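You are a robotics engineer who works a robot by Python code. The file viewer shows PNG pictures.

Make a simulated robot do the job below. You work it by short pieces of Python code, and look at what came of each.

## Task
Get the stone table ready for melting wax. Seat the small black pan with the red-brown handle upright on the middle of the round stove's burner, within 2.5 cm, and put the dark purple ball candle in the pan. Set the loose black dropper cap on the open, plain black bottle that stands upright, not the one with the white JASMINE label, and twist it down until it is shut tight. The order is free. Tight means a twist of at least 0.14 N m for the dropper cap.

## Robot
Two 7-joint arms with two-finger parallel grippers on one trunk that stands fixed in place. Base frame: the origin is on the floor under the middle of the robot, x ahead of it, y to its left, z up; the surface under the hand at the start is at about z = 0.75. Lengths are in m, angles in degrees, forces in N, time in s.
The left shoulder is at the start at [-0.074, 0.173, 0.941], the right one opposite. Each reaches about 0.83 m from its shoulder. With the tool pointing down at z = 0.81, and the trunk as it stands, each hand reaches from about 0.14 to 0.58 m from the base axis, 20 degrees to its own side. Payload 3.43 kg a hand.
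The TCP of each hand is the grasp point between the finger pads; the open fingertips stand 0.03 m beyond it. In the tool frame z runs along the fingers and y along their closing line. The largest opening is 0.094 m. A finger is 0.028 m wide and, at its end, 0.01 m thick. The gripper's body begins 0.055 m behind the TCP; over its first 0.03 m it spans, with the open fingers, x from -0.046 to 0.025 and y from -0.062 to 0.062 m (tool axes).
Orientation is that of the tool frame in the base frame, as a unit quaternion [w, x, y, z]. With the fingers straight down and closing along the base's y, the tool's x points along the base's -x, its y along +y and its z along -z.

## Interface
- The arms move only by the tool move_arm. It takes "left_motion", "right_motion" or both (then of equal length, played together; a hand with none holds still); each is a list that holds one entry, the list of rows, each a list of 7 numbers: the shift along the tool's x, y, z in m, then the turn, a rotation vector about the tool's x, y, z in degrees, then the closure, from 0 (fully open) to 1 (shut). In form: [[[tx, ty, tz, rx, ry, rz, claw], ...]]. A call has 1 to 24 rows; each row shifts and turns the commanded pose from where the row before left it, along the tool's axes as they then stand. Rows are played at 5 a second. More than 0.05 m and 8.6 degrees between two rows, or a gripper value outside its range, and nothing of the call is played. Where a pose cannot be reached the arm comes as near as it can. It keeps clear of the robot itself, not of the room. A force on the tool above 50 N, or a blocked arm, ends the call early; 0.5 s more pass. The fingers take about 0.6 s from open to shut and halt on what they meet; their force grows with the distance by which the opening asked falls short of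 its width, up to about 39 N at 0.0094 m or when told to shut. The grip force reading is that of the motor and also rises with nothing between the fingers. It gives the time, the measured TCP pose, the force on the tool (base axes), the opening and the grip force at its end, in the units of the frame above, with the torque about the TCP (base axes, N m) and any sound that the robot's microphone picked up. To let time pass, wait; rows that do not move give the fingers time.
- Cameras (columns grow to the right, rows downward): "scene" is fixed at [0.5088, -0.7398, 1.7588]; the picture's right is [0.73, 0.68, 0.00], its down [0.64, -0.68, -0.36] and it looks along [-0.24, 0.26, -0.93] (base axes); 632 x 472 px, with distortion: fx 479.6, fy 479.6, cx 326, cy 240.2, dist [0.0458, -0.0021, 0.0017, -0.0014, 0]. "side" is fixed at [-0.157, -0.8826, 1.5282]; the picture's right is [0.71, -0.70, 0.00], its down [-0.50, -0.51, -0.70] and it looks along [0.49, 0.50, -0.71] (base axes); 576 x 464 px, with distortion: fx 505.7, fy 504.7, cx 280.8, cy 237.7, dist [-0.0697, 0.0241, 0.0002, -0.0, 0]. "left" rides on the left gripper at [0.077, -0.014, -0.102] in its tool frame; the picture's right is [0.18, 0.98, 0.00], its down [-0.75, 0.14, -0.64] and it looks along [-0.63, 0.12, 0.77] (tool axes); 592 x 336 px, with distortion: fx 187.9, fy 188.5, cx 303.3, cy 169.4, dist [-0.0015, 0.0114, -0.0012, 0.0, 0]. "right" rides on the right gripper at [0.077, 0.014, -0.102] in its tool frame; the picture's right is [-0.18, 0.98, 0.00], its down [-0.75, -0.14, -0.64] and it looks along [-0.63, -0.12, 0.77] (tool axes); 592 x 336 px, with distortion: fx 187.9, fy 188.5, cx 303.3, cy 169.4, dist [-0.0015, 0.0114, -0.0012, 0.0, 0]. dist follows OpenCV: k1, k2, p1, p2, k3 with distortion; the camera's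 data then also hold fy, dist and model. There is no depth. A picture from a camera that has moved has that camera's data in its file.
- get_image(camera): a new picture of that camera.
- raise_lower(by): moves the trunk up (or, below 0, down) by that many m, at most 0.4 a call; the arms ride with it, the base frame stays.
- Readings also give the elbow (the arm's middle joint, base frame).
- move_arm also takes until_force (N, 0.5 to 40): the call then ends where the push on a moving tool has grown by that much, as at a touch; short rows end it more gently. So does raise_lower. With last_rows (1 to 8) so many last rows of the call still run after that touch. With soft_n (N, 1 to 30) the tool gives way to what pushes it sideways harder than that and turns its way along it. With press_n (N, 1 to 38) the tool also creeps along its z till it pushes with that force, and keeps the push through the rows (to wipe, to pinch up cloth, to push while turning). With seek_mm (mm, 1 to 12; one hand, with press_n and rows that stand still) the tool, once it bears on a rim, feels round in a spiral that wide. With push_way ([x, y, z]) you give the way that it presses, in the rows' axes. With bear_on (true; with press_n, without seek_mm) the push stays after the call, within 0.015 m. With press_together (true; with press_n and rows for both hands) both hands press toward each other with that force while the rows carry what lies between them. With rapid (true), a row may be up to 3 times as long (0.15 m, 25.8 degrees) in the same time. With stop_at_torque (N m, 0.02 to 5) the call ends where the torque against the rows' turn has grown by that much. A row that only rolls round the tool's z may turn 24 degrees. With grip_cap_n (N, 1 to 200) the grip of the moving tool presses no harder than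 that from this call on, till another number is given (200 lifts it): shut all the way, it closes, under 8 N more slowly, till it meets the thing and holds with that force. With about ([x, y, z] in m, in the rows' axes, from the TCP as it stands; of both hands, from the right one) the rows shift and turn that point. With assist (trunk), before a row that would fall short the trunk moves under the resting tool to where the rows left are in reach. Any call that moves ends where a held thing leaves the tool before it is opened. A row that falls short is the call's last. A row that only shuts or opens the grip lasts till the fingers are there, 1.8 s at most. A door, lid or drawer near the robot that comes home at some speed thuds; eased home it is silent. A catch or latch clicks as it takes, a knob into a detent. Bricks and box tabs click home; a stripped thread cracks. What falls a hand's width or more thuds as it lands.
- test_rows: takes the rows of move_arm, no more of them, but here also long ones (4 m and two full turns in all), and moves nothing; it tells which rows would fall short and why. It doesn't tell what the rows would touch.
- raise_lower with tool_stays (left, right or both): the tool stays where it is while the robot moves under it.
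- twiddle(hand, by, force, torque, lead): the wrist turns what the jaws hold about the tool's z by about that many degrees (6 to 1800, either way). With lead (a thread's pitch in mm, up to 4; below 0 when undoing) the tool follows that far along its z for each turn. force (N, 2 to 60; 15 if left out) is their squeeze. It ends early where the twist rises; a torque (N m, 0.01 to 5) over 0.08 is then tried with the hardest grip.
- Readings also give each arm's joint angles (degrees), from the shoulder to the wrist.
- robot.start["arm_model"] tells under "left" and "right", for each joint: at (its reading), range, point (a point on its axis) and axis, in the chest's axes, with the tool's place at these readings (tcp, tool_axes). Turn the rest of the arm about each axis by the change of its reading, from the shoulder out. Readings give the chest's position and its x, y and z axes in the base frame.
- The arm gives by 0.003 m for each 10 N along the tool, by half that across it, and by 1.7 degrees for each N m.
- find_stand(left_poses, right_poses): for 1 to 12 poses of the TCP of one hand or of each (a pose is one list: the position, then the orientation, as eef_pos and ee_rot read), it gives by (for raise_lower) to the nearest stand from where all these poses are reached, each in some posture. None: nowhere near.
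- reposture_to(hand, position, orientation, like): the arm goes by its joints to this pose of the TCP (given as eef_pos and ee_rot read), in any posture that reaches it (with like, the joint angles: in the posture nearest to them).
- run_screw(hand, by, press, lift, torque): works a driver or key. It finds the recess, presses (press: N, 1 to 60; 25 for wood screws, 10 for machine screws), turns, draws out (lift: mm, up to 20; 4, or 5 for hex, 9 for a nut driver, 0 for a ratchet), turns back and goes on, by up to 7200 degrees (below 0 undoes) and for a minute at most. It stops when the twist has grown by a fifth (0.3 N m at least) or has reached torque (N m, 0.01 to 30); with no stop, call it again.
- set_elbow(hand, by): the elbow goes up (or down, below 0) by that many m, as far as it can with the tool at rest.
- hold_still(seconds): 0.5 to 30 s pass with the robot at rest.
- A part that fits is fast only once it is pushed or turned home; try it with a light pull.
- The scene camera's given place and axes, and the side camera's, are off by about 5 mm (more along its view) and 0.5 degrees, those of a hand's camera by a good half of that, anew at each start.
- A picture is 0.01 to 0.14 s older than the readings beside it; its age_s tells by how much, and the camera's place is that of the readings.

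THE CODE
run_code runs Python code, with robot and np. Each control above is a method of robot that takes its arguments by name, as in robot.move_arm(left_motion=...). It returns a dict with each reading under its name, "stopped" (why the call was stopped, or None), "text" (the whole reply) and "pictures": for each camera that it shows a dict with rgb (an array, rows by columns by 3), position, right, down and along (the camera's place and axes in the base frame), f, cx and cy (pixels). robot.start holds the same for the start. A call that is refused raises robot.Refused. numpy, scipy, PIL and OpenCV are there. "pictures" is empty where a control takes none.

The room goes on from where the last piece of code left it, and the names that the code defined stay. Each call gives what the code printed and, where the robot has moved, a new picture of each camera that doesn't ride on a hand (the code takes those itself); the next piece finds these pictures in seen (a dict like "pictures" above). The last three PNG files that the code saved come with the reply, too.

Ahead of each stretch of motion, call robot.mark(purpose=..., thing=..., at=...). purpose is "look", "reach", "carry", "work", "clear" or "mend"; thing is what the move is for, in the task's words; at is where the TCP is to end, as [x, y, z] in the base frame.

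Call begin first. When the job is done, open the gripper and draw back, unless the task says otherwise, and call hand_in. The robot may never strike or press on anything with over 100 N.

Request:
begin()

```text
The code runs in /workdir/runs/start0.
time_s: 0.0
left_eef_pos: [0.2963, -0.0232, 1.0998]
left_ee_rot: [0.0, 0.0, 1.0, -0.001]
left_ft_force: [0.3, 0.3, 0.2]
left_torque: [0.03, 0.02, 0.01]
left_grip_width: 0.094
left_grasp_force: 0.0
left_joint angles: [-45.9, 21.3, 2.7, 67.7, -22.1, 98.8, 44.8]
left_elbow: [0.0819, 0.1708, 1.2238]
right_eef_pos: [0.3236, -0.3345, 1.0176]
right_ee_rot: [0.0, 0.0, 1.0, 0.0]
right_ft_force: [-0.4, 0.1, 0.1]
right_torque: [0.03, 0.02, 0.0]
right_grip_width: 0.0939
right_grasp_force: 0.1
right_joint angles: [7.5, 2.6, 2.2, 82.3, -18.9, 82.8, -6.7]
right_elbow: [0.0311, -0.286, 1.2268]
trunk travel left (down, up): [-0.219, 0.116]
chest position: [-0.1027, 0.0009, 0.9465]
chest axes: [[0.9843, 0.0, -0.1765], [0.0, 1.0, 0.0], [0.1765, 0.0, 0.9843]]
at 0 s; pictures: scene, side
```

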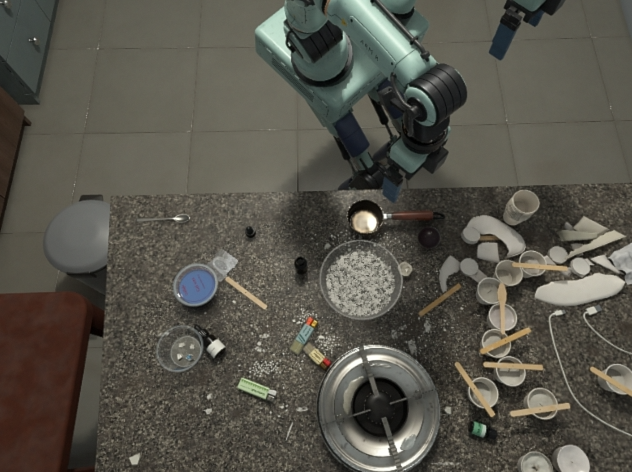

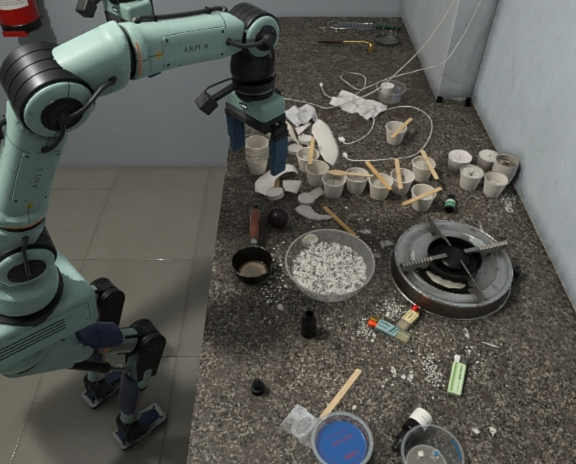

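```python
import cv2, json
from PIL import Image
st=robot.start
print(st.keys())
print(st['arm_model'])
P={}
for c in ['scene','side','left','right']:
    r=robot.get_image(camera=c)
    p=r['pictures'][c]; P[c]=p
    print(c,{k:(v if k!='rgb' else v.shape) for k,v in p.items()})
def crop(p,box,s,name):
    im=Image.fromarray(p['rgb']).crop(box)
    im=im.resize((int(im.width*s),int(im.height*s)),Image.BICUBIC); im.save(name)
crop(P['scene'],(220,170,480,472),4,'a.png')
crop(P['side'],(210,180,530,420),4,'b.png')
crop(P['right'],(0,0,592,336),2.5,'c.png')
```

```text
dict_keys(['stopped', 'text', 'time_s', 'left_eef_pos', 'left_ee_rot', 'left_ft_force', 'left_torque', 'left_grip_width', 'left_grasp_force', 'left_joint angles', 'left_elbow', 'right_eef_pos', 'right_ee_rot', 'right_ft_force', 'right_torque', 'right_grip_width', 'right_grasp_force', 'right_joint angles', 'right_elbow', 'trunk travel left (down, up)', 'chest position', 'chest axes', 'pictures', 'arm_model'])
{'left': {'at': [-45.89, 21.25, 2.74, 67.68, -22.1, 98.79, 44.77], 'range': [[-129.0, 129.0], [-84.0, 118.0], [-147.0, 147.0], [2.0, 147.0], [-164.0, 164.0], [-115.0, 115.0], [-172.0, 172.0]], 'point': [[0.03, 0.1192, -0.1485], [0.03, 0.1734, 0.0], [0.0544, 0.1807, 0.0933], [0.1331, 0.1699, 0.3075], [0.1963, 0.1166, 0.3666], [0.3306, -0.0242, 0.4222], [0.343, -0.0242, 0.3533]], 'axis': [[0.0, 0.3429, 0.9394], [0.718, 0.6539, -0.2387], [-0.2523, -0.0751, -0.9647], [0.7481, 0.6172, -0.2437], [-0.6636, 0.696, -0.2743], [0.6933, 0.7099, 0.1242], [-0.1765, 0.0001, 0.9843]], 'slides': [False, False, False, False, False, False, False], 'tcp': [0.3668, -0.0243, 0.2204], 'tool_axes': [[-0.9843, 0.0001, -0.1765], [0.0001, 1.0, -0.0001], [0.1765, -0.0001, -0.9843]]}, 'right': {'at': [7.45, 2.64, 2.25, 82.32, -18.91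, 82.85, -6.66], 'range': [[-129.0, 129.0], [-84.0, 118.0], [-147.0, 147.0], [2.0, 147.0], [-164.0, 164.0], [-115.0, 115.0], [-172.0, 172.0]], 'point': [[0.03, -0.1192, -0.1485], [0.03, -0.1734, 0.0], [0.0344, -0.2071, 0.0906], [0.08, -0.2881, 0.2992], [0.1714, -0.311, 0.3374], [0.3721, -0.3344, 0.3479], [0.3845, -0.3344, 0.279]], 'axis': [[0.0, 0.3429, -0.9394], [0.1297, 0.9314, 0.34], [0.0456, -0.3481, 0.9363], [0.0908, 0.9349, 0.3432], [0.992, -0.1153, 0.0515], [0.1144, 0.9932, 0.0207], [0.1767, 0.0001, -0.9843]], 'slides': [False, False, False, False, False, False, False], 'tcp': [0.4083, -0.3344, 0.1461], 'tool_axes': [[-0.9843, 0.0002, -0.1767], [0.0001, 1.0, 0.0001], [0.1767, 0.0001, -0.9843]]}}
scene {'position': array([ 0.5088, -0.7398,  1.7588]), 'right': array([0.7292, 0.6843, 0.    ]), 'down': array([ 0.6394, -0.6813, -0.3564]), 'along': array([-0.2439,  0.2599, -0.9343]), 'f': 479.6, 'cx': 326.0, 'cy': 240.2, 'fy': 479.6, 'dist': array([ 0.0458, -0.0021,  0.0017, -0.0014,  0.    ]), 'model': 'radial', 'age_s': 0.043, 'rgb': (472, 632, 3)}
side {'position': array([-0.157 , -0.8826,  1.5282]), 'right': array([ 0.7128, -0.7014,  0.    ]), 'down': array([-0.4993, -0.5074, -0.7023]), 'along': array([ 0.4926,  0.5006, -0.7119]), 'f': 505.7, 'cx': 280.8, 'cy': 237.7, 'fy': 504.7, 'dist': array([-0.0697,  0.0241,  0.0002, -0.    ,  0.    ]), 'model': 'radial', 'age_s': 0.032, 'rgb': (464, 576, 3)}
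left {'position': array([ 0.2193, -0.0384,  1.1999]), 'right': array([-0.1835,  0.983 ,  0.0021]), 'down': array([0.7545, 0.1395, 0.6413]), 'along': array([ 0.6301,  0.1193, -0.7673]), 'f': 187.9, 'cx': 303.3, 'cy': 169.4, 'fy': 188.5, 'dist': array([-0.0015,  0.0114, -0.0012,  0.    ,  0.    ]), 'model': 'radial', 'age_s': 0.028, 'rgb': (336, 592, 3)}
right {'position': array([ 0.245 , -0.3183,  1.1191]), 'right': array([1.833e-01, 9.831e-01, 1.000e-04]), 'down': array([ 0.7535, -0.1405,  0.6422]), 'along': array([ 0.6314, -0.1176, -0.7665]), 'f': 187.9, 'cx': 303.3, 'cy': 169.4, 'fy': 188.5, 'dist': array([-0.0015,  0.0114, -0.0012,  0.    ,  0.    ]), 'model': 'radial', 'age_s': 0.016, 'rgb': (336, 592, 3)}
at 0 s; pictures: a.png, b.png, c.png
```

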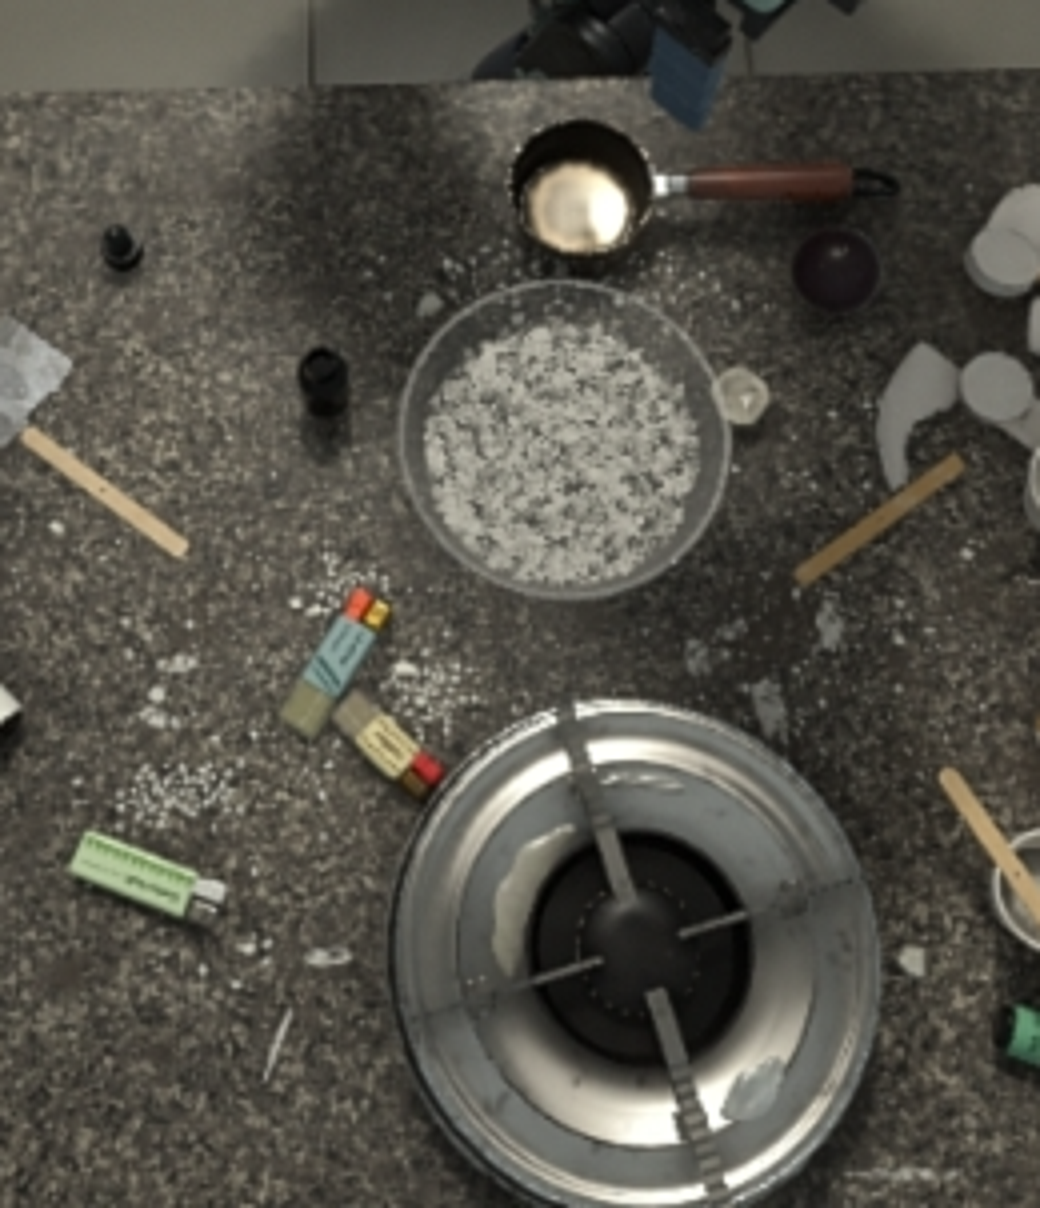

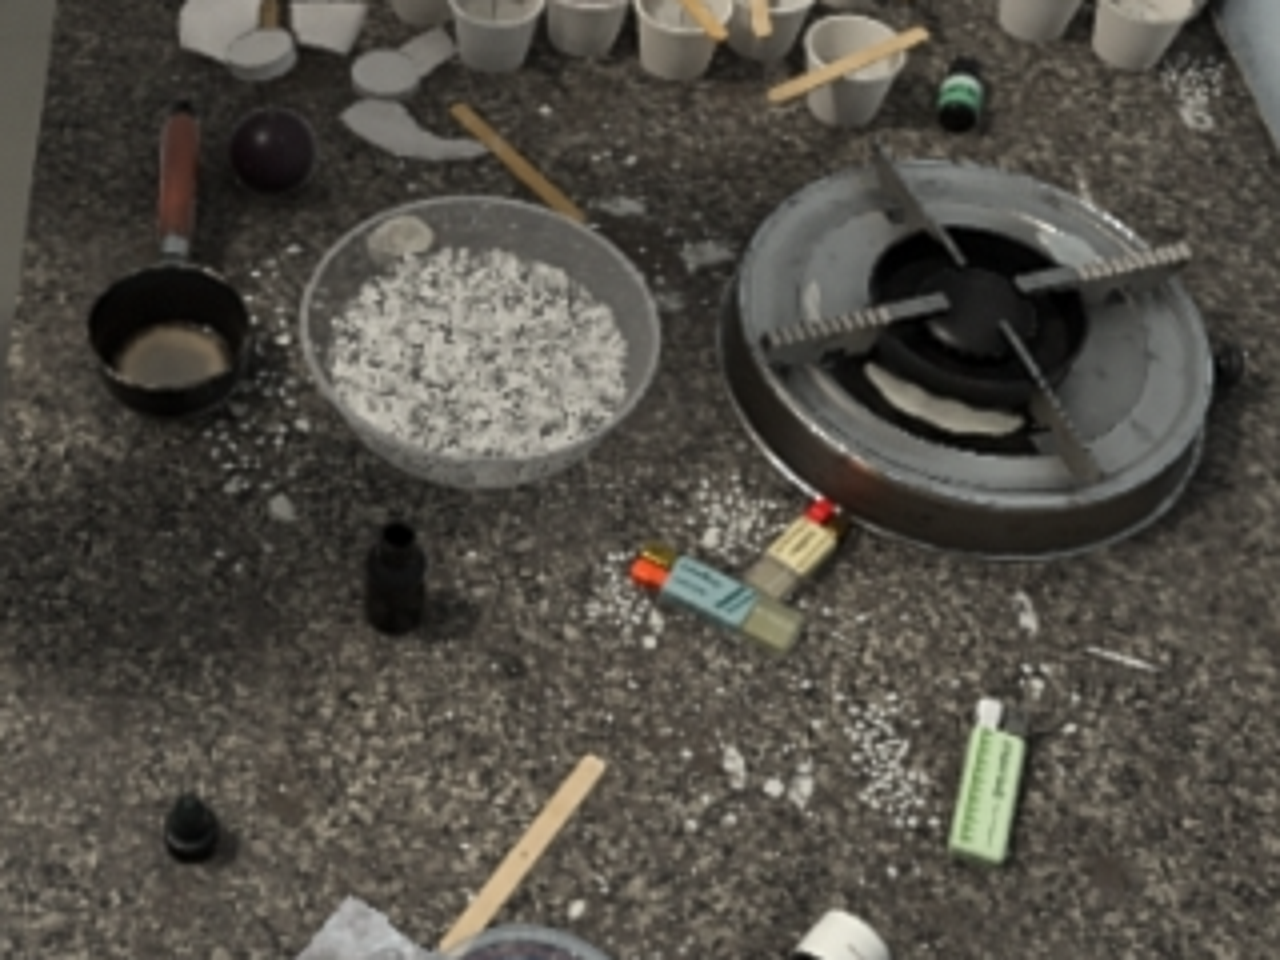

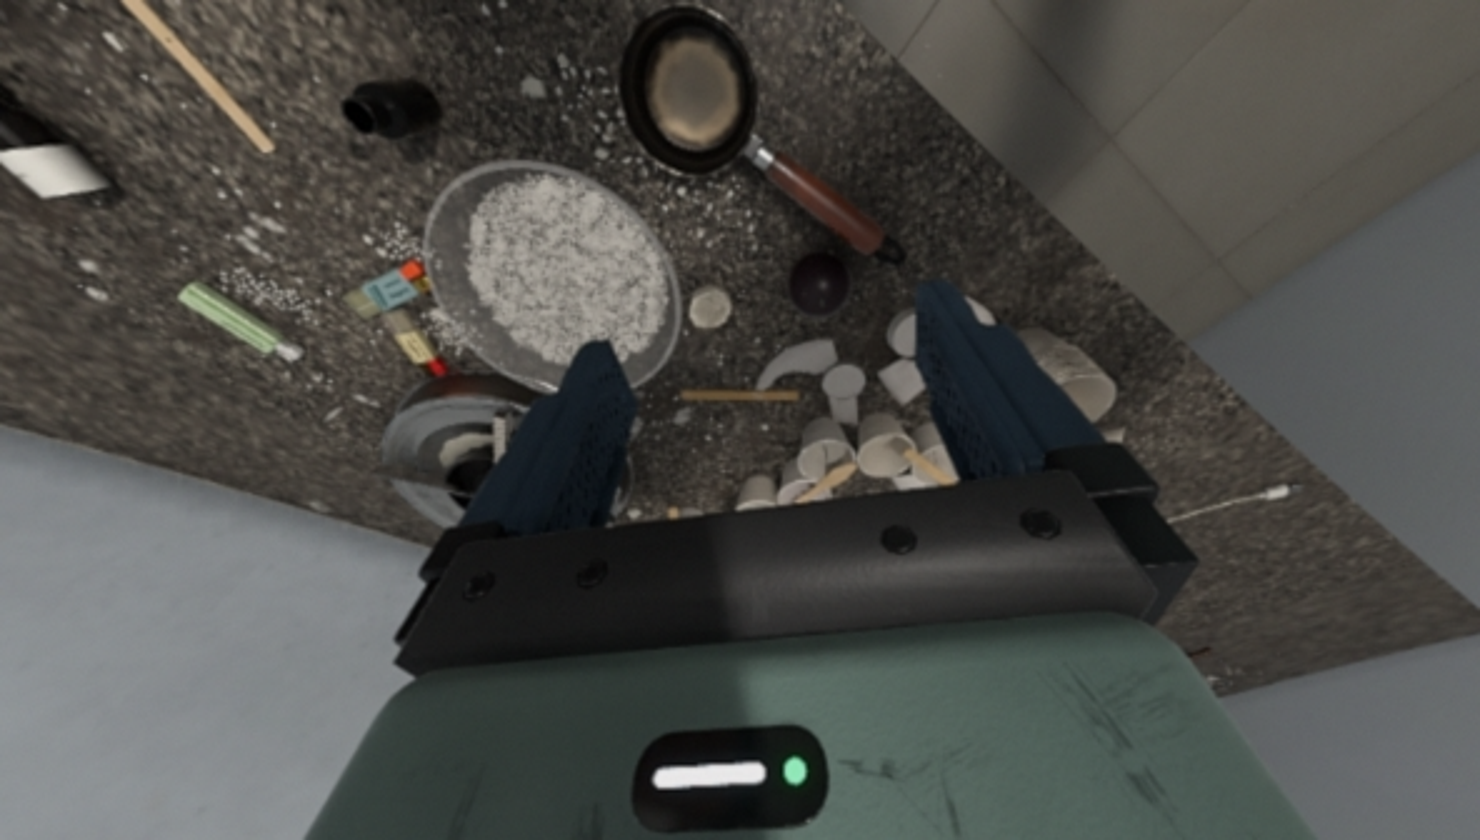

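```python
from scipy.spatial.transform import Rotation as R
np.set_printoptions(precision=4,suppress=True,linewidth=150)
def K(p): return np.array([[p['f'],0,p['cx']],[0,p.get('fy',p['f']),p['cy']],[0,0,1.]])
def Rc(p):
    M=np.array([p['right'],p['down'],p['along']],float)
    u,s,vt=np.linalg.svd(M); return u@vt
def ray(p,uv):
    n=cv2.undistortPoints(np.array([[uv]],float),K(p),np.array(p['dist'],float))[0,0]
    d=Rc(p).T@np.array([n[0],n[1],1]); return np.array(p['position'],float),d/np.linalg.norm(d)
def proj(p,X):
    X=np.atleast_2d(np.array(X,float)); Y=(X-p['position'])@Rc(p).T
    return cv2.projectPoints(Y,np.zeros(3),np.zeros(3),K(p),np.array(p['dist'],float))[0][:,0]
def onz(p,uv,z):
    o,d=ray(p,uv); return o+d*(z-o[2])/d[2]
def tri(obs):
    A=np.zeros((3,3));b=np.zeros(3);rs=[]
    for p,uv in obs:
        o,d=ray(p,uv);M=np.eye(3)-np.outer(d,d);A+=M;b+=M@o;rs.append((o,M))
    X=np.linalg.solve(A,b); return X,np.array([np.linalg.norm(M@(X-o)) for o,M in rs])
def sc(u,v): return (P['scene'],(220+(u+.5)/4-.5,170+(v+.5)/4-.5))
def sd(u,v): return (P['side'],(210+(u+.5)/4-.5,180+(v+.5)/4-.5))
def rt(u,v): return (P['right'],((u+.5)/2.5-.5,(v+.5)/2.5-.5))
pts={'ball':[sc(836,269),sd(272,151),rt(818,283)],
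'handle_near':[sc(688,184),sd(177,234),rt(773,166)],
'handle_far':[sc(852,181),sd(182,116),rt(877,243)],
'pan_rim_c':[sc(582,187),sd(169,327),rt(688,90)],
'stick end':[sc(183,550),sd(594,762),rt(266,148)],
'stick2 endA':[sc(800,580),sd(583,220),rt(682,395)],
'stick2 endB':[sc(960,460),sd(457,108),rt(799,397)],
'red lighter':[sc(428,768),sd(821,512),rt(437,367)],
'orange lighter':[sc(358,603),sd(648,574),rt(412,271)],
'bottle top':[sc(322,366),sd(398,535),rt(358,115)],
'cap top':[sc(115,235),sd(189,803)],
'burner':[sc(638,940),sd(978,303)],
'prongA':[sc(628,897),sd(945,299)],
'prongB':[sc(657,992),sd(1020,285)],
'prongC':[sc(602,960),sd(1003,322)],
'prongD':[sc(682,935),sd(963,263)],
'tealight':[sc(742,396),sd(402,236),rt(709,308)],
}
for k,v in pts.items():
    print(k,*tri(v),tri(v[:2])[0])
crop(P['left'],(0,0,592,336),2.5,'c.png')
def gcrop(p,box,s,name,g=0.55):
    a=(255*(p['rgb']/255.)**g).astype(np.uint8)
    im=Image.fromarray(a).crop(box)
    im=im.resize((int(im.width*s),int(im.height*s)),Image.BICUBIC); im.save(name); return im
gcrop(P['side'],(230,295,340,405),10,'a.png')
gcrop(P['scene'],(230,205,320,295),10,'b.png')
```

```text
ball [ 0.4076 -0.2998  0.7648] [0.0029 0.0034 0.0039] [ 0.4094 -0.2998  0.7664]
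handle_near [ 0.317  -0.3221  0.7806] [0.0037 0.0032 0.0038] [ 0.319  -0.3227  0.7819]
handle_far [ 0.3814 -0.2561  0.7774] [0.0045 0.0049 0.0051] [ 0.3836 -0.2572  0.7802]
pan_rim_c [ 0.2719 -0.3644  0.7778] [0.0054 0.0028 0.0068] [ 0.276  -0.3627  0.7756]
stick end [ 0.2519 -0.6588  0.7488] [0.0034 0.0009 0.0033] [ 0.2541 -0.6576  0.7445]
stick2 endA [ 0.5045 -0.4434  0.7462] [0.0021 0.0028 0.0025] [ 0.5051 -0.444   0.7487]
stick2 endB [ 0.5271 -0.3311  0.744 ] [0.0023 0.0018 0.0008] [ 0.5266 -0.3323  0.7457]
red lighter [ 0.427  -0.652   0.7549] [0.0018 0.0016 0.0027] [ 0.4285 -0.6517  0.7551]
orange lighter [ 0.3421 -0.6157  0.7541] [0.0021 0.0011 0.0022] [ 0.3436 -0.615   0.7525]
bottle top [ 0.2473 -0.5443  0.805 ] [0.0051 0.0021 0.0049] [ 0.2505 -0.5426  0.801 ]
cap top [ 0.1059 -0.5612  0.7726] [0.0016 0.0016] [ 0.1059 -0.5612  0.7726]
burner [ 0.5579 -0.6451  0.7982] [0.0006 0.0006] [ 0.5579 -0.6451  0.7982]
prongA [ 0.5416 -0.6345  0.8052] [0.0007 0.0007] [ 0.5416 -0.6345  0.8052]
prongB [ 0.5786 -0.6558  0.8033] [0.0015 0.0015] [ 0.5786 -0.6558  0.8033]
prongC [ 0.5509 -0.6629  0.8032] [0.0014 0.0014] [ 0.5509 -0.6629  0.8032]
prongD [ 0.5708 -0.6283  0.8039] [0.0021 0.0021] [ 0.5708 -0.6283  0.8039]
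tealight [ 0.4159 -0.3906  0.7582] [0.0031 0.0032 0.0044] [ 0.4182 -0.3898  0.7588]
at 0 s; pictures: c.png, a.png, b.png
```

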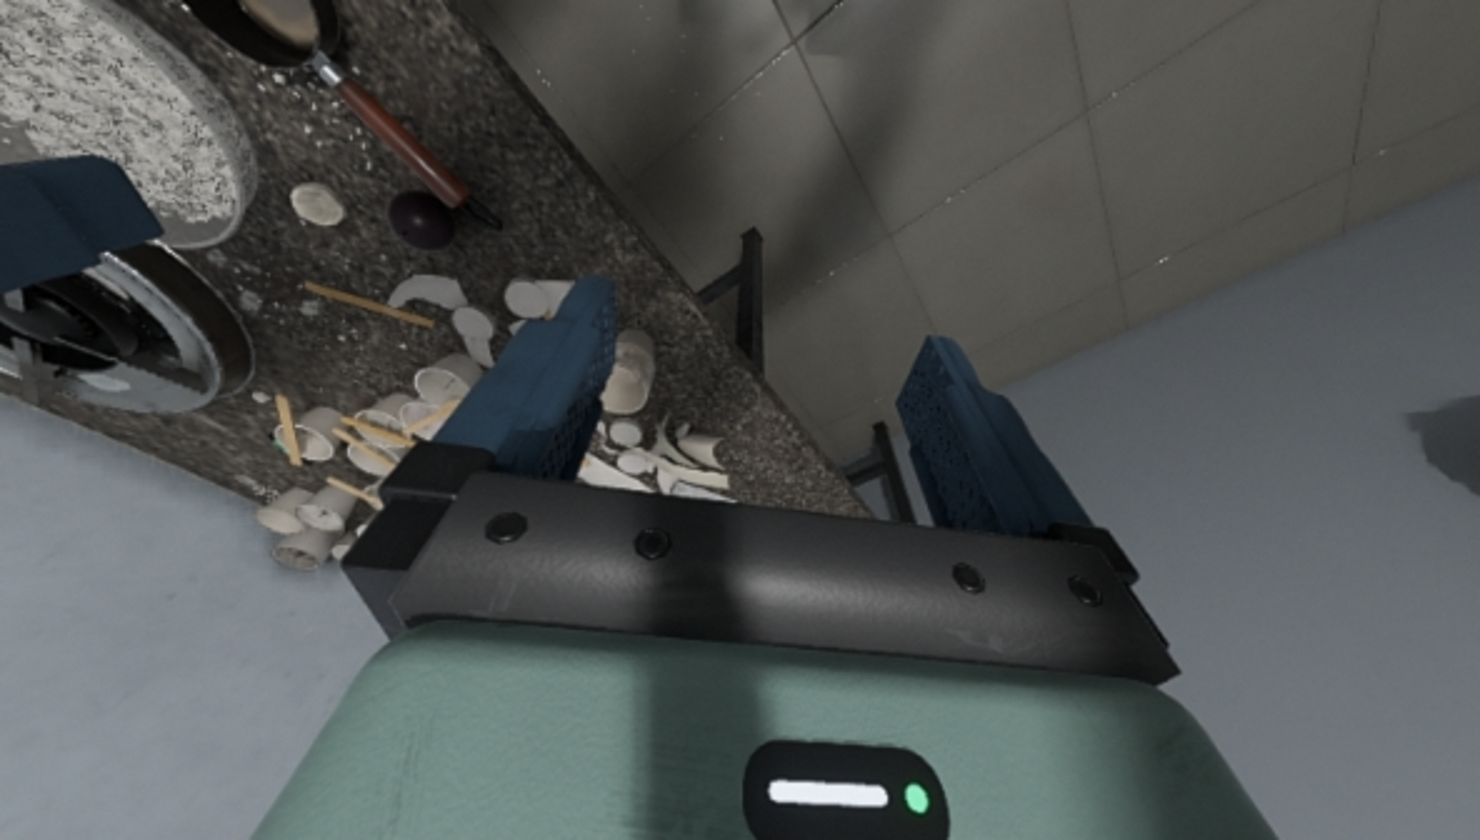

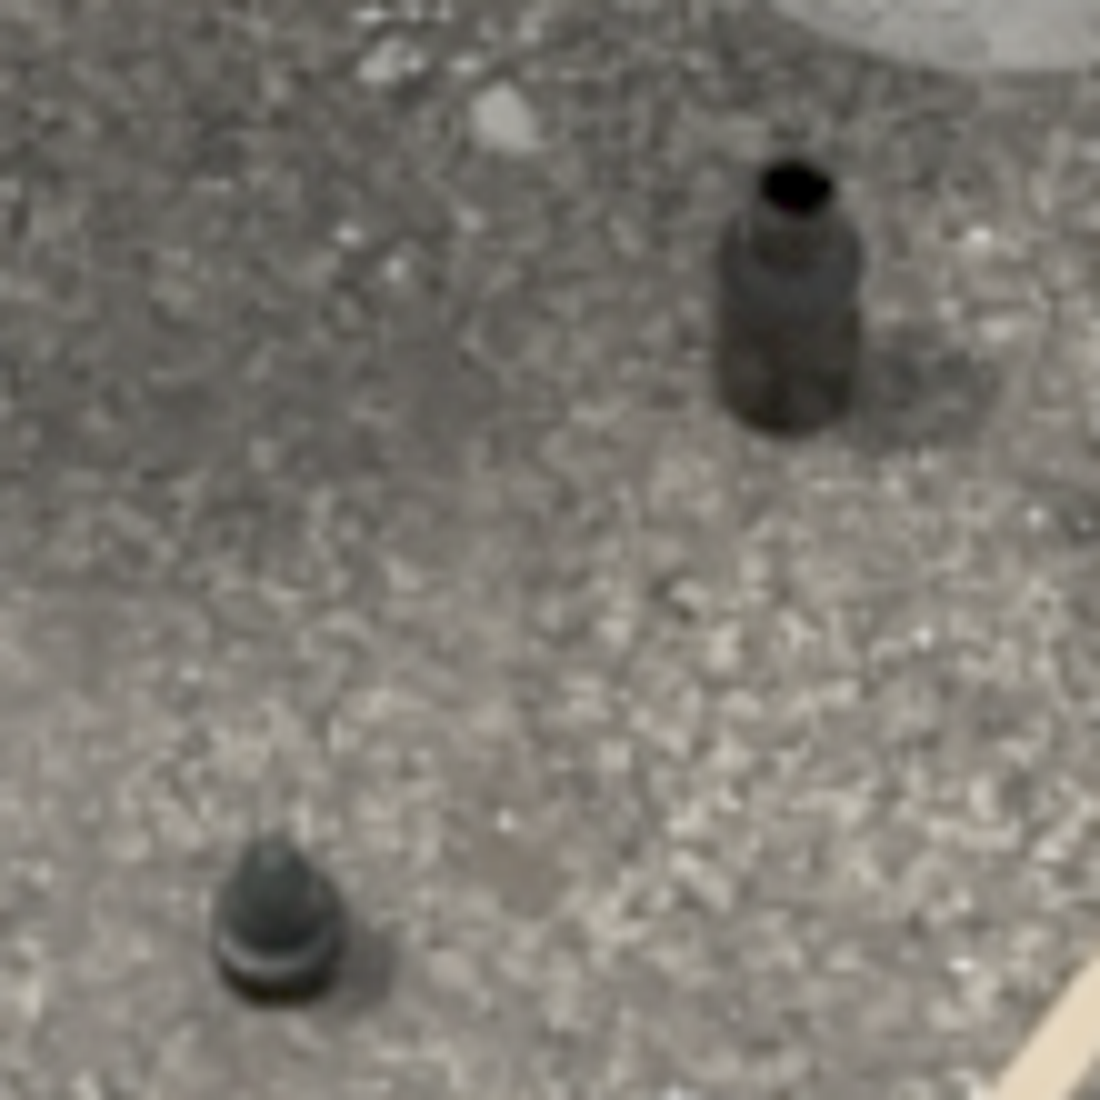

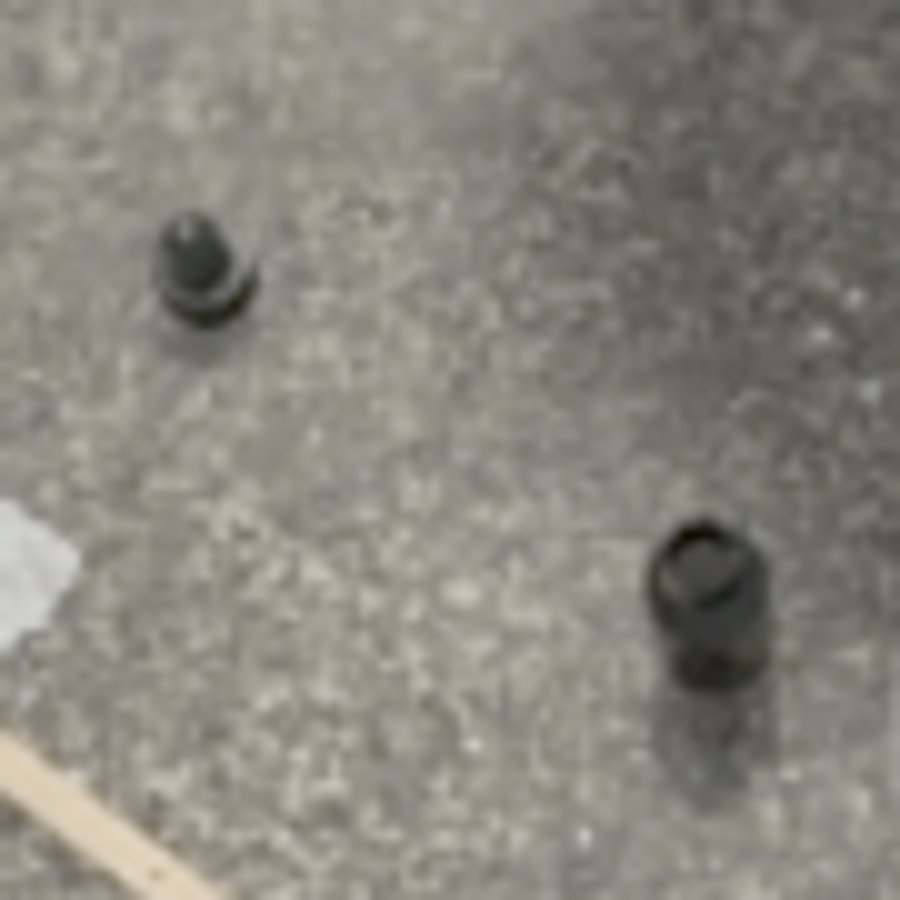

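```python
def avg(c,n=6):
    ps=[robot.get_image(camera=c)['pictures'][c] for i in range(n)]
    p=dict(ps[0]); a=np.mean([q['rgb'].astype(float) for q in ps],0)
    p['rgb']=np.clip(a+.5,0,255).astype(np.uint8); p['noise']=np.std(ps[0]['rgb'].astype(float)-ps[-1]['rgb']); return p
for c in P: 
    P[c]=avg(c); print(c,P[c]['noise'])
P0=dict(P)
def ortho(p,z,x0,x1,y0,y1,res):
    xs=np.arange(x0,x1,res); ys=np.arange(y1,y0,-res)
    X,Y=np.meshgrid(xs,ys); W=np.stack([X.ravel(),Y.ravel(),np.full(X.size,z)],1)
    C=(W-p['position'])@Rc(p).T
    x=C[:,0]/C[:,2];y=C[:,1]/C[:,2];r2=x*x+y*y;k1,k2,p1,p2,k3=p['dist']
    f=1+k1*r2+k2*r2*r2
    u=p['f']*(x*f+2*p1*x*y+p2*(r2+2*x*x))+p['cx']; v=p['fy']*(y*f+p1*(r2+2*y*y)+2*p2*x*y)+p['cy']
    u[C[:,2]<0.01]=-10
    return cv2.remap(p['rgb'],u.reshape(X.shape).astype(np.float32),v.reshape(X.shape).astype(np.float32),cv2.INTER_CUBIC)
box=(0.0,0.75,-0.85,-0.15)
O={c:ortho(P[c],0.745,*box,0.001) for c in P}
Image.fromarray(np.vstack([np.hstack([O['scene'],O['side']]),np.hstack([O['right'],O['left']])])).save('a.png')
print(robot.get_image(camera='left')['text'])
```

```text
scene 1.0980013942391258
side 1.115017929302051
left 3.3734027922549825
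right 2.777334233336868
taken
at 0 s; pictures: a.png
```

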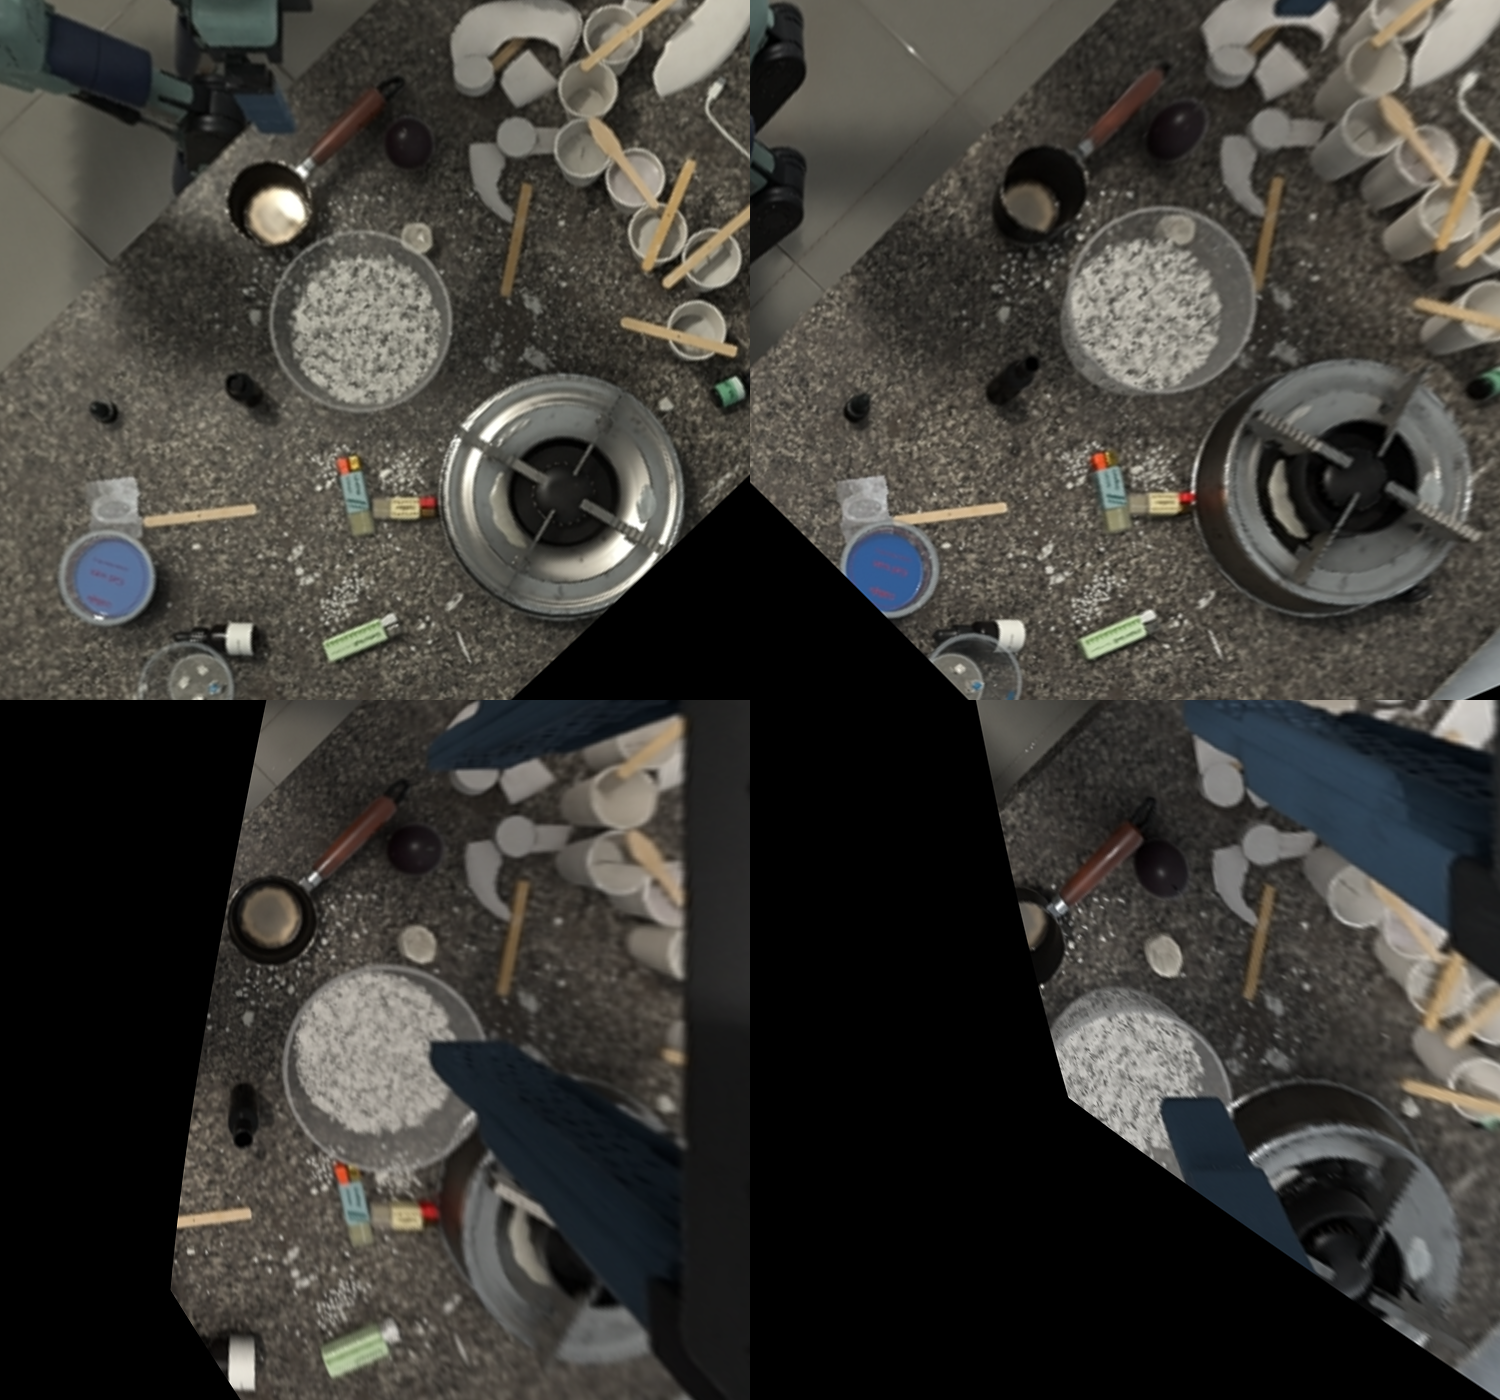

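```python
from scipy.optimize import least_squares
CAM=['scene','side','left','right']
for c in CAM: P0[c]['name']=c
cal=np.zeros(25); cal[24]=0.745
def fix(p,x=None):
    x=cal if x is None else x
    i=CAM.index(p['name']); d=x[6*i:6*i+6]; M=Rc(p)
    q=dict(p); q['position']=np.array(p['position'])+M.T@d[:3]
    M2=R.from_rotvec(d[3:]).as_matrix()@M
    q['right'],q['down'],q['along']=M2; return q
def hp(a):
    g=cv2.cvtColor(a,cv2.COLOR_RGB2GRAY).astype(np.float32)
    return cv2.GaussianBlur(g,(0,0),1.0)-cv2.GaussianBlur(g,(0,0),5)
def match(pa,pb,box=(-0.1,0.95,-0.95,0.1),w=20,s=9,step=24,th=0.62):
    fa,fb=fix(pa),fix(pb); z=cal[24]
    A0=ortho(fa,z,*box,0.001);B0=ortho(fb,z,*box,0.001);A=hp(A0);B=hp(B0);out=[]
    for i in range(w+s,A.shape[0]-w-s,step):
        for j in range(w+s,A.shape[1]-w-s,step):
            a0=A0[i-w:i+w+1,j-w:j+w+1];b0=B0[i-w-s:i+w+s+1,j-w-s:j+w+s+1]
            if (a0.max(2)==0).any() or (b0.max(2)==0).any(): continue
            g=cv2.GaussianBlur(a0.mean(2).astype(np.float32),(0,0),3)
            if g.max()-g.min()>38: continue
            t=A[i-w:i+w+1,j-w:j+w+1]
            if t.std()<2: continue
            r=cv2.matchTemplate(B[i-w-s:i+w+s+1,j-w-s:j+w+s+1],t,cv2.TM_CCOEFF_NORMED)
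            _,m,_,(x,y)=cv2.minMaxLoc(r)
            if m<th or x in(0,2*s) or y in(0,2*s): continue
            dx=x-s+0.5*(r[y,x-1]-r[y,x+1])/(r[y,x-1]-2*m+r[y,x+1]); dy=y-s+0.5*(r[y-1,x]-r[y+1,x])/(r[y-1,x]-2*m+r[y+1,x])
            Xa=[box[0]+j*.001,box[3]-i*.001,z];Xb=[Xa[0]+dx*.001,Xa[1]-dy*.001,z]
            out.append(np.r_[proj(fa,Xa)[0],proj(fb,Xb)[0]])
    out=np.array(out)
    if len(out)==0: return None
    und=lambda p,uv: np.c_[cv2.undistortPoints(uv[:,None,:].copy(),K(p),np.array(p['dist'],float))[:,0],np.ones(len(uv))]
    return (pa,pb,und(pa,out[:,:2]),und(pb,out[:,2:]))
def hit(p,n,z):
    d=n@Rc(p); return (p['position']+d*((z-p['position'][2])/d[:,2])[:,None])[:,:2]
sig=np.r_[[.005,.005,.008],[np.radians(.5)]*3,[.005,.005,.008],[np.radians(.5)]*3,[.003]*3,[np.radians(.3)]*3,[.003]*3,[np.radians(.3)]*3]
KN=[]
def resid(x):
    r=[]
    for pa,pb,na,nb in MS:
        e=(hit(fix(pa,x),na,x[24])-hit(fix(pb,x),nb,x[24])).ravel()/0.0005
        r.append(np.sign(e)*np.sqrt(np.log1p(e*e)))
    for p,uv,X,s in KN: r.append((proj(fix(p,x),X)[0]-uv)/s)
    r.append(x[:24]/sig); r.append([(x[24]-.748)/.01])
    return np.concatenate(r)
def solve():
    global cal
    s=least_squares(resid,cal,x_scale=0.003); cal=s.x
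    sd_=np.sqrt(np.diag(np.linalg.inv(s.jac.T@s.jac)))
    for i,c in enumerate(CAM): print(c,cal[6*i:6*i+3]*1000,np.degrees(cal[6*i+3:6*i+6]),sd_[6*i:6*i+3]*1000)
    print('z',cal[24],sd_[24])
    for pa,pb,na,nb in MS:
        e=np.linalg.norm(hit(fix(pa),na,cal[24])-hit(fix(pb),nb,cal[24]),axis=1); print(pa['name'],pb['name'],len(e),round(np.median(e)*1000,2),end='; ')
    print()
for it in range(2):
    MS=[m for m in [match(P0[a],P0[b]) for a,b in [('scene','side'),('scene','right'),('scene','left'),('side','right'),('side','left')]] if m]
    solve()
gcrop(P0['right'],(200,90,420,230),6,'a.png')
gcrop(P0['side'],(190,70,330,190),8,'b.png')
gcrop(P0['scene'],(360,0,560,220),5,'c.png')
```

```text
scene [-0.2126 -4.7015 -2.5694] [-0.1423  0.2651  0.2856] [2.4617 2.4452 4.5027]
side [-0.3808 -0.0994 -0.7019] [ 0.0862  0.1168 -0.1993] [2.6562 2.3349 4.5199]
left [-1.4189 -0.6859  1.3977] [ 0.206  -0.0616  0.1183] [2.3509 2.0365 2.0104]
right [0.3604 0.6209 0.0342] [-0.1014  0.1708 -0.0756] [1.8816 1.8963 1.9284]
z 0.7494178310334305 0.0030661857038951136
scene side 115 0.14; scene right 57 0.18; scene left 13 0.34; side right 74 0.26; side left 30 0.19; 
scene [ 0.5814 -4.9123 -2.2288] [-0.1425  0.2951  0.275 ] [2.4028 2.4109 4.4802]
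side [-0.6438 -0.6992 -0.0134] [ 0.0905  0.0973 -0.2042] [2.6387 2.3091 4.5108]
left [-1.7612 -1.2369  1.3569] [ 0.3014 -0.04    0.1226] [2.339  1.9914 1.969 ]
right [ 0.3367  0.8725 -0.0235] [-0.0775  0.1749 -0.0819] [1.8597 1.8783 1.9037]
z 0.7501582502593391 0.0030305515672242804
scene side 142 0.16; scene right 86 0.25; scene left 45 0.17; side right 74 0.25; side left 44 0.23;
at 0 s; pictures: a.png, b.png, c.png
```

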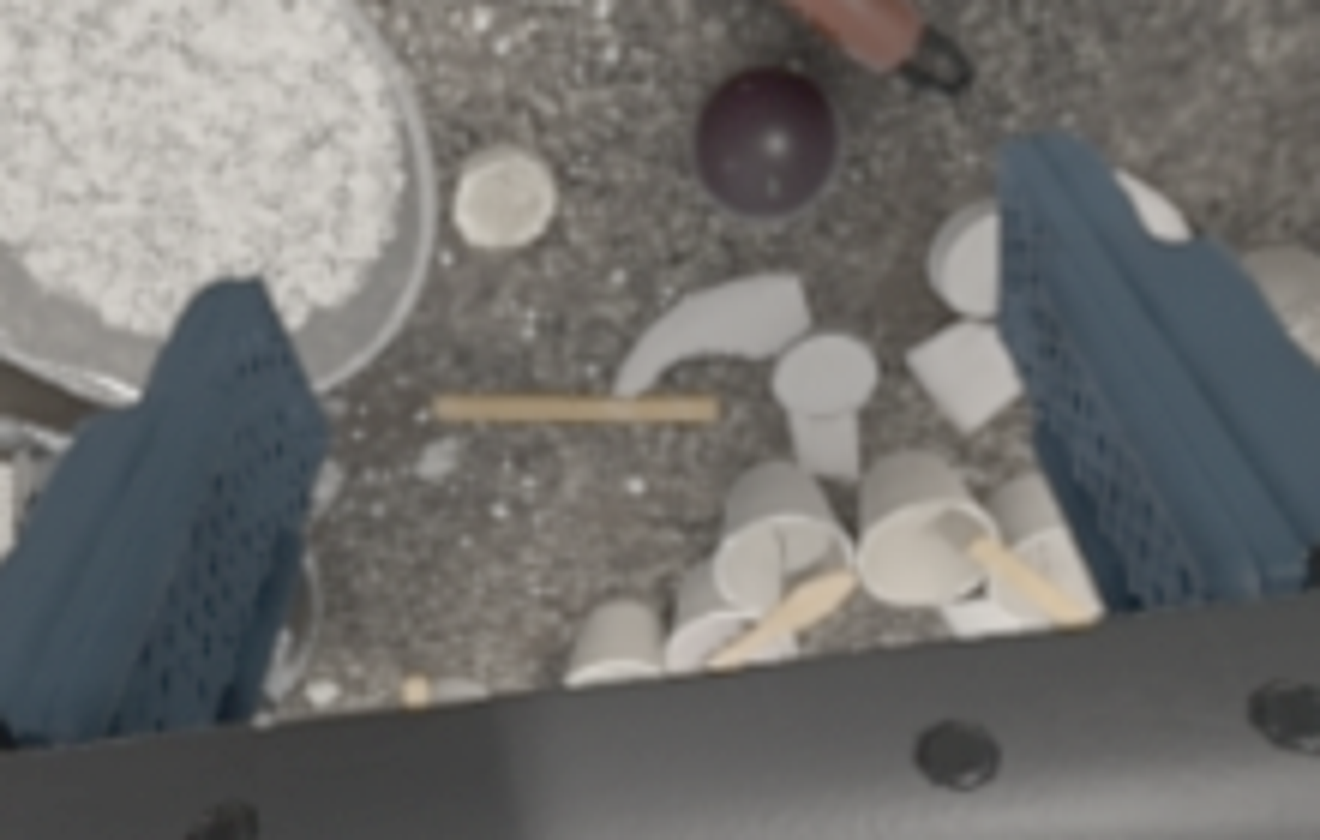

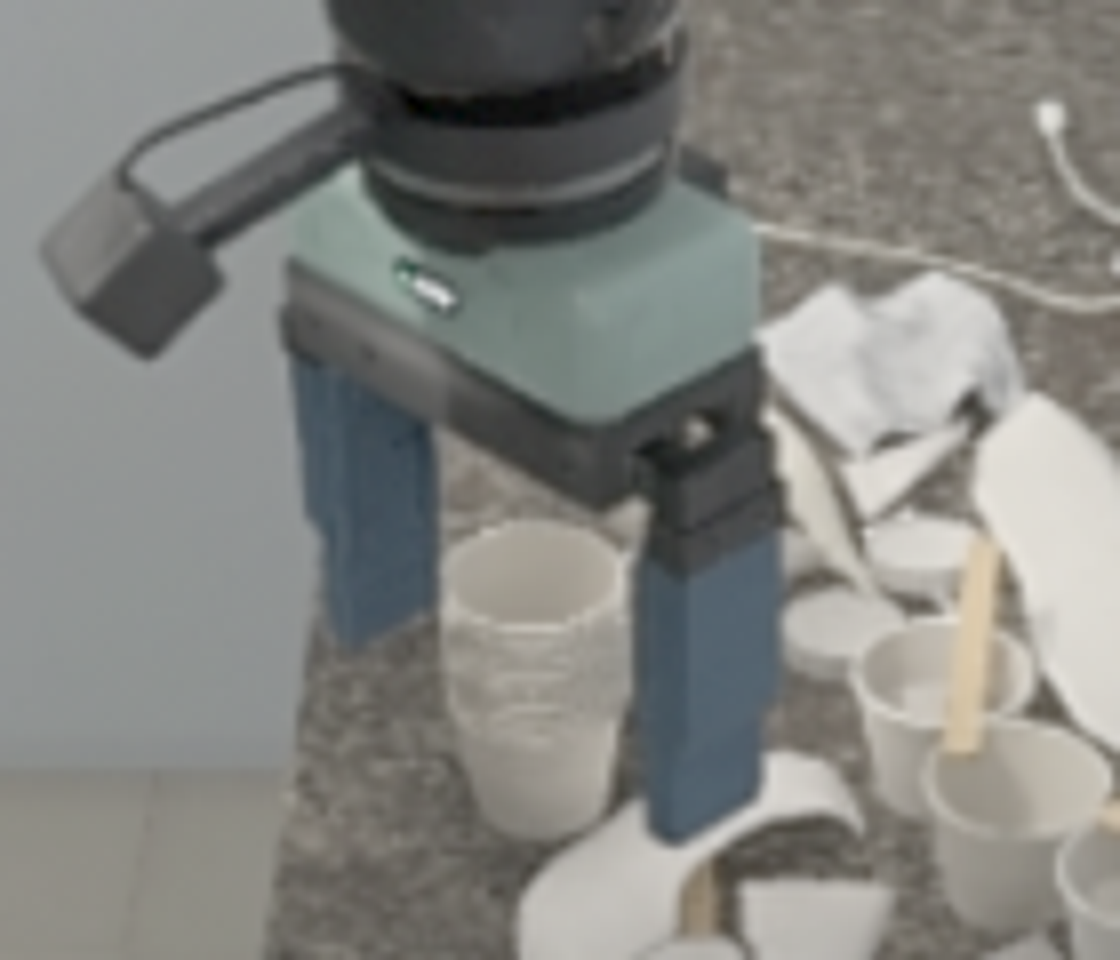

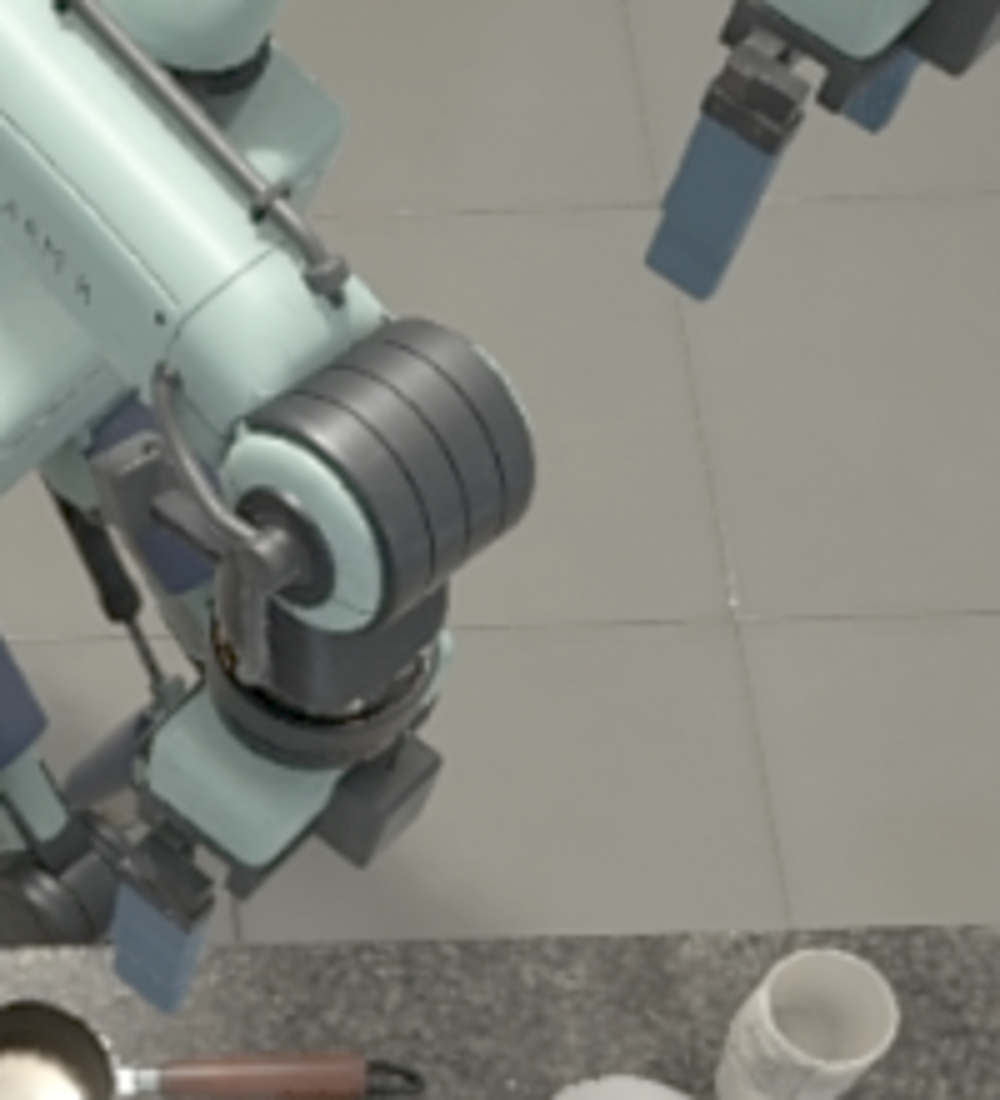

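```python
from PIL import ImageDraw
def q2R(q): return R.from_quat([q[1],q[2],q[3],q[0]])
def R2q(r): q=r.as_quat(); return [float(q[3]),float(q[0]),float(q[1]),float(q[2])]
def fingers(pos,rot,w):
    L=[]
    for s in(-1,1):
        a=np.array([[.014,s*w/2,.03],[-.014,s*w/2,.03],[-.014,s*(w/2+.01),.03],[.014,s*(w/2+.01),.03],[.014,s*w/2,.03],[.014,s*w/2,-.03],[-.014,s*w/2,-.03],[-.014,s*w/2,.03]])
        L.append(rot.apply(a)+pos)
    return L
def view(p,box,s,lines=(),g=0.55,name=None):
    a=(255*(p['rgb']/255.)**g).astype(np.uint8)
    box=[int(round(b)) for b in box]
    im=Image.fromarray(a).crop(box); im=im.resize((int(im.width*s),int(im.height*s)),Image.BICUBIC)
    d=ImageDraw.Draw(im)
    for L in lines:
        uv=(proj(fix(p),L)+.5-box[:2])*s-.5
        if len(uv)==1: d.ellipse([*(uv[0]-2),*(uv[0]+2)],fill=(255,255,0))
        else: d.line([tuple(x) for x in uv],fill=(255,60,60),width=1)
    if name: im.save(name)
    return im
def at(p,X,half,size=600,lines=(),g=0.55):
    f=fix(p); c=proj(f,X)[0]; h=half*p['f']/np.dot(np.array(X)-f['position'],f['along']); h=int(h)+1; c=np.round(c)
    return view(p,(c[0]-h,c[1]-h,c[0]+h,c[1]+h),size/(2*h),lines,g)
def tile(ims,name,n=None):
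    n=n or len(ims); w=max(i.width for i in ims);h=max(i.height for i in ims)
    o=Image.new('RGB',(w*n,h*((len(ims)+n-1)//n)))
    for k,i in enumerate(ims): o.paste(i,(w*(k%n),h*(k//n)))
    o.save(name)
F={h:fingers(np.array(st[h+'_eef_pos']),q2R(st[h+'_ee_rot']),.094) for h in('left','right')}
ims=[]
for c,h,k in [('side','right',0),('side','right',1),('scene','right',0),('scene','left',0),('right','right',0),('right','right',1),('left','left',0),('left','left',1),('left','right',1)]:
    ims.append(at(P0[c],F[h][k][:4].mean(0),0.03,450,F[h]))
tile(ims,'a.png',3)
```

```text
at 0 s; pictures: a.png
```

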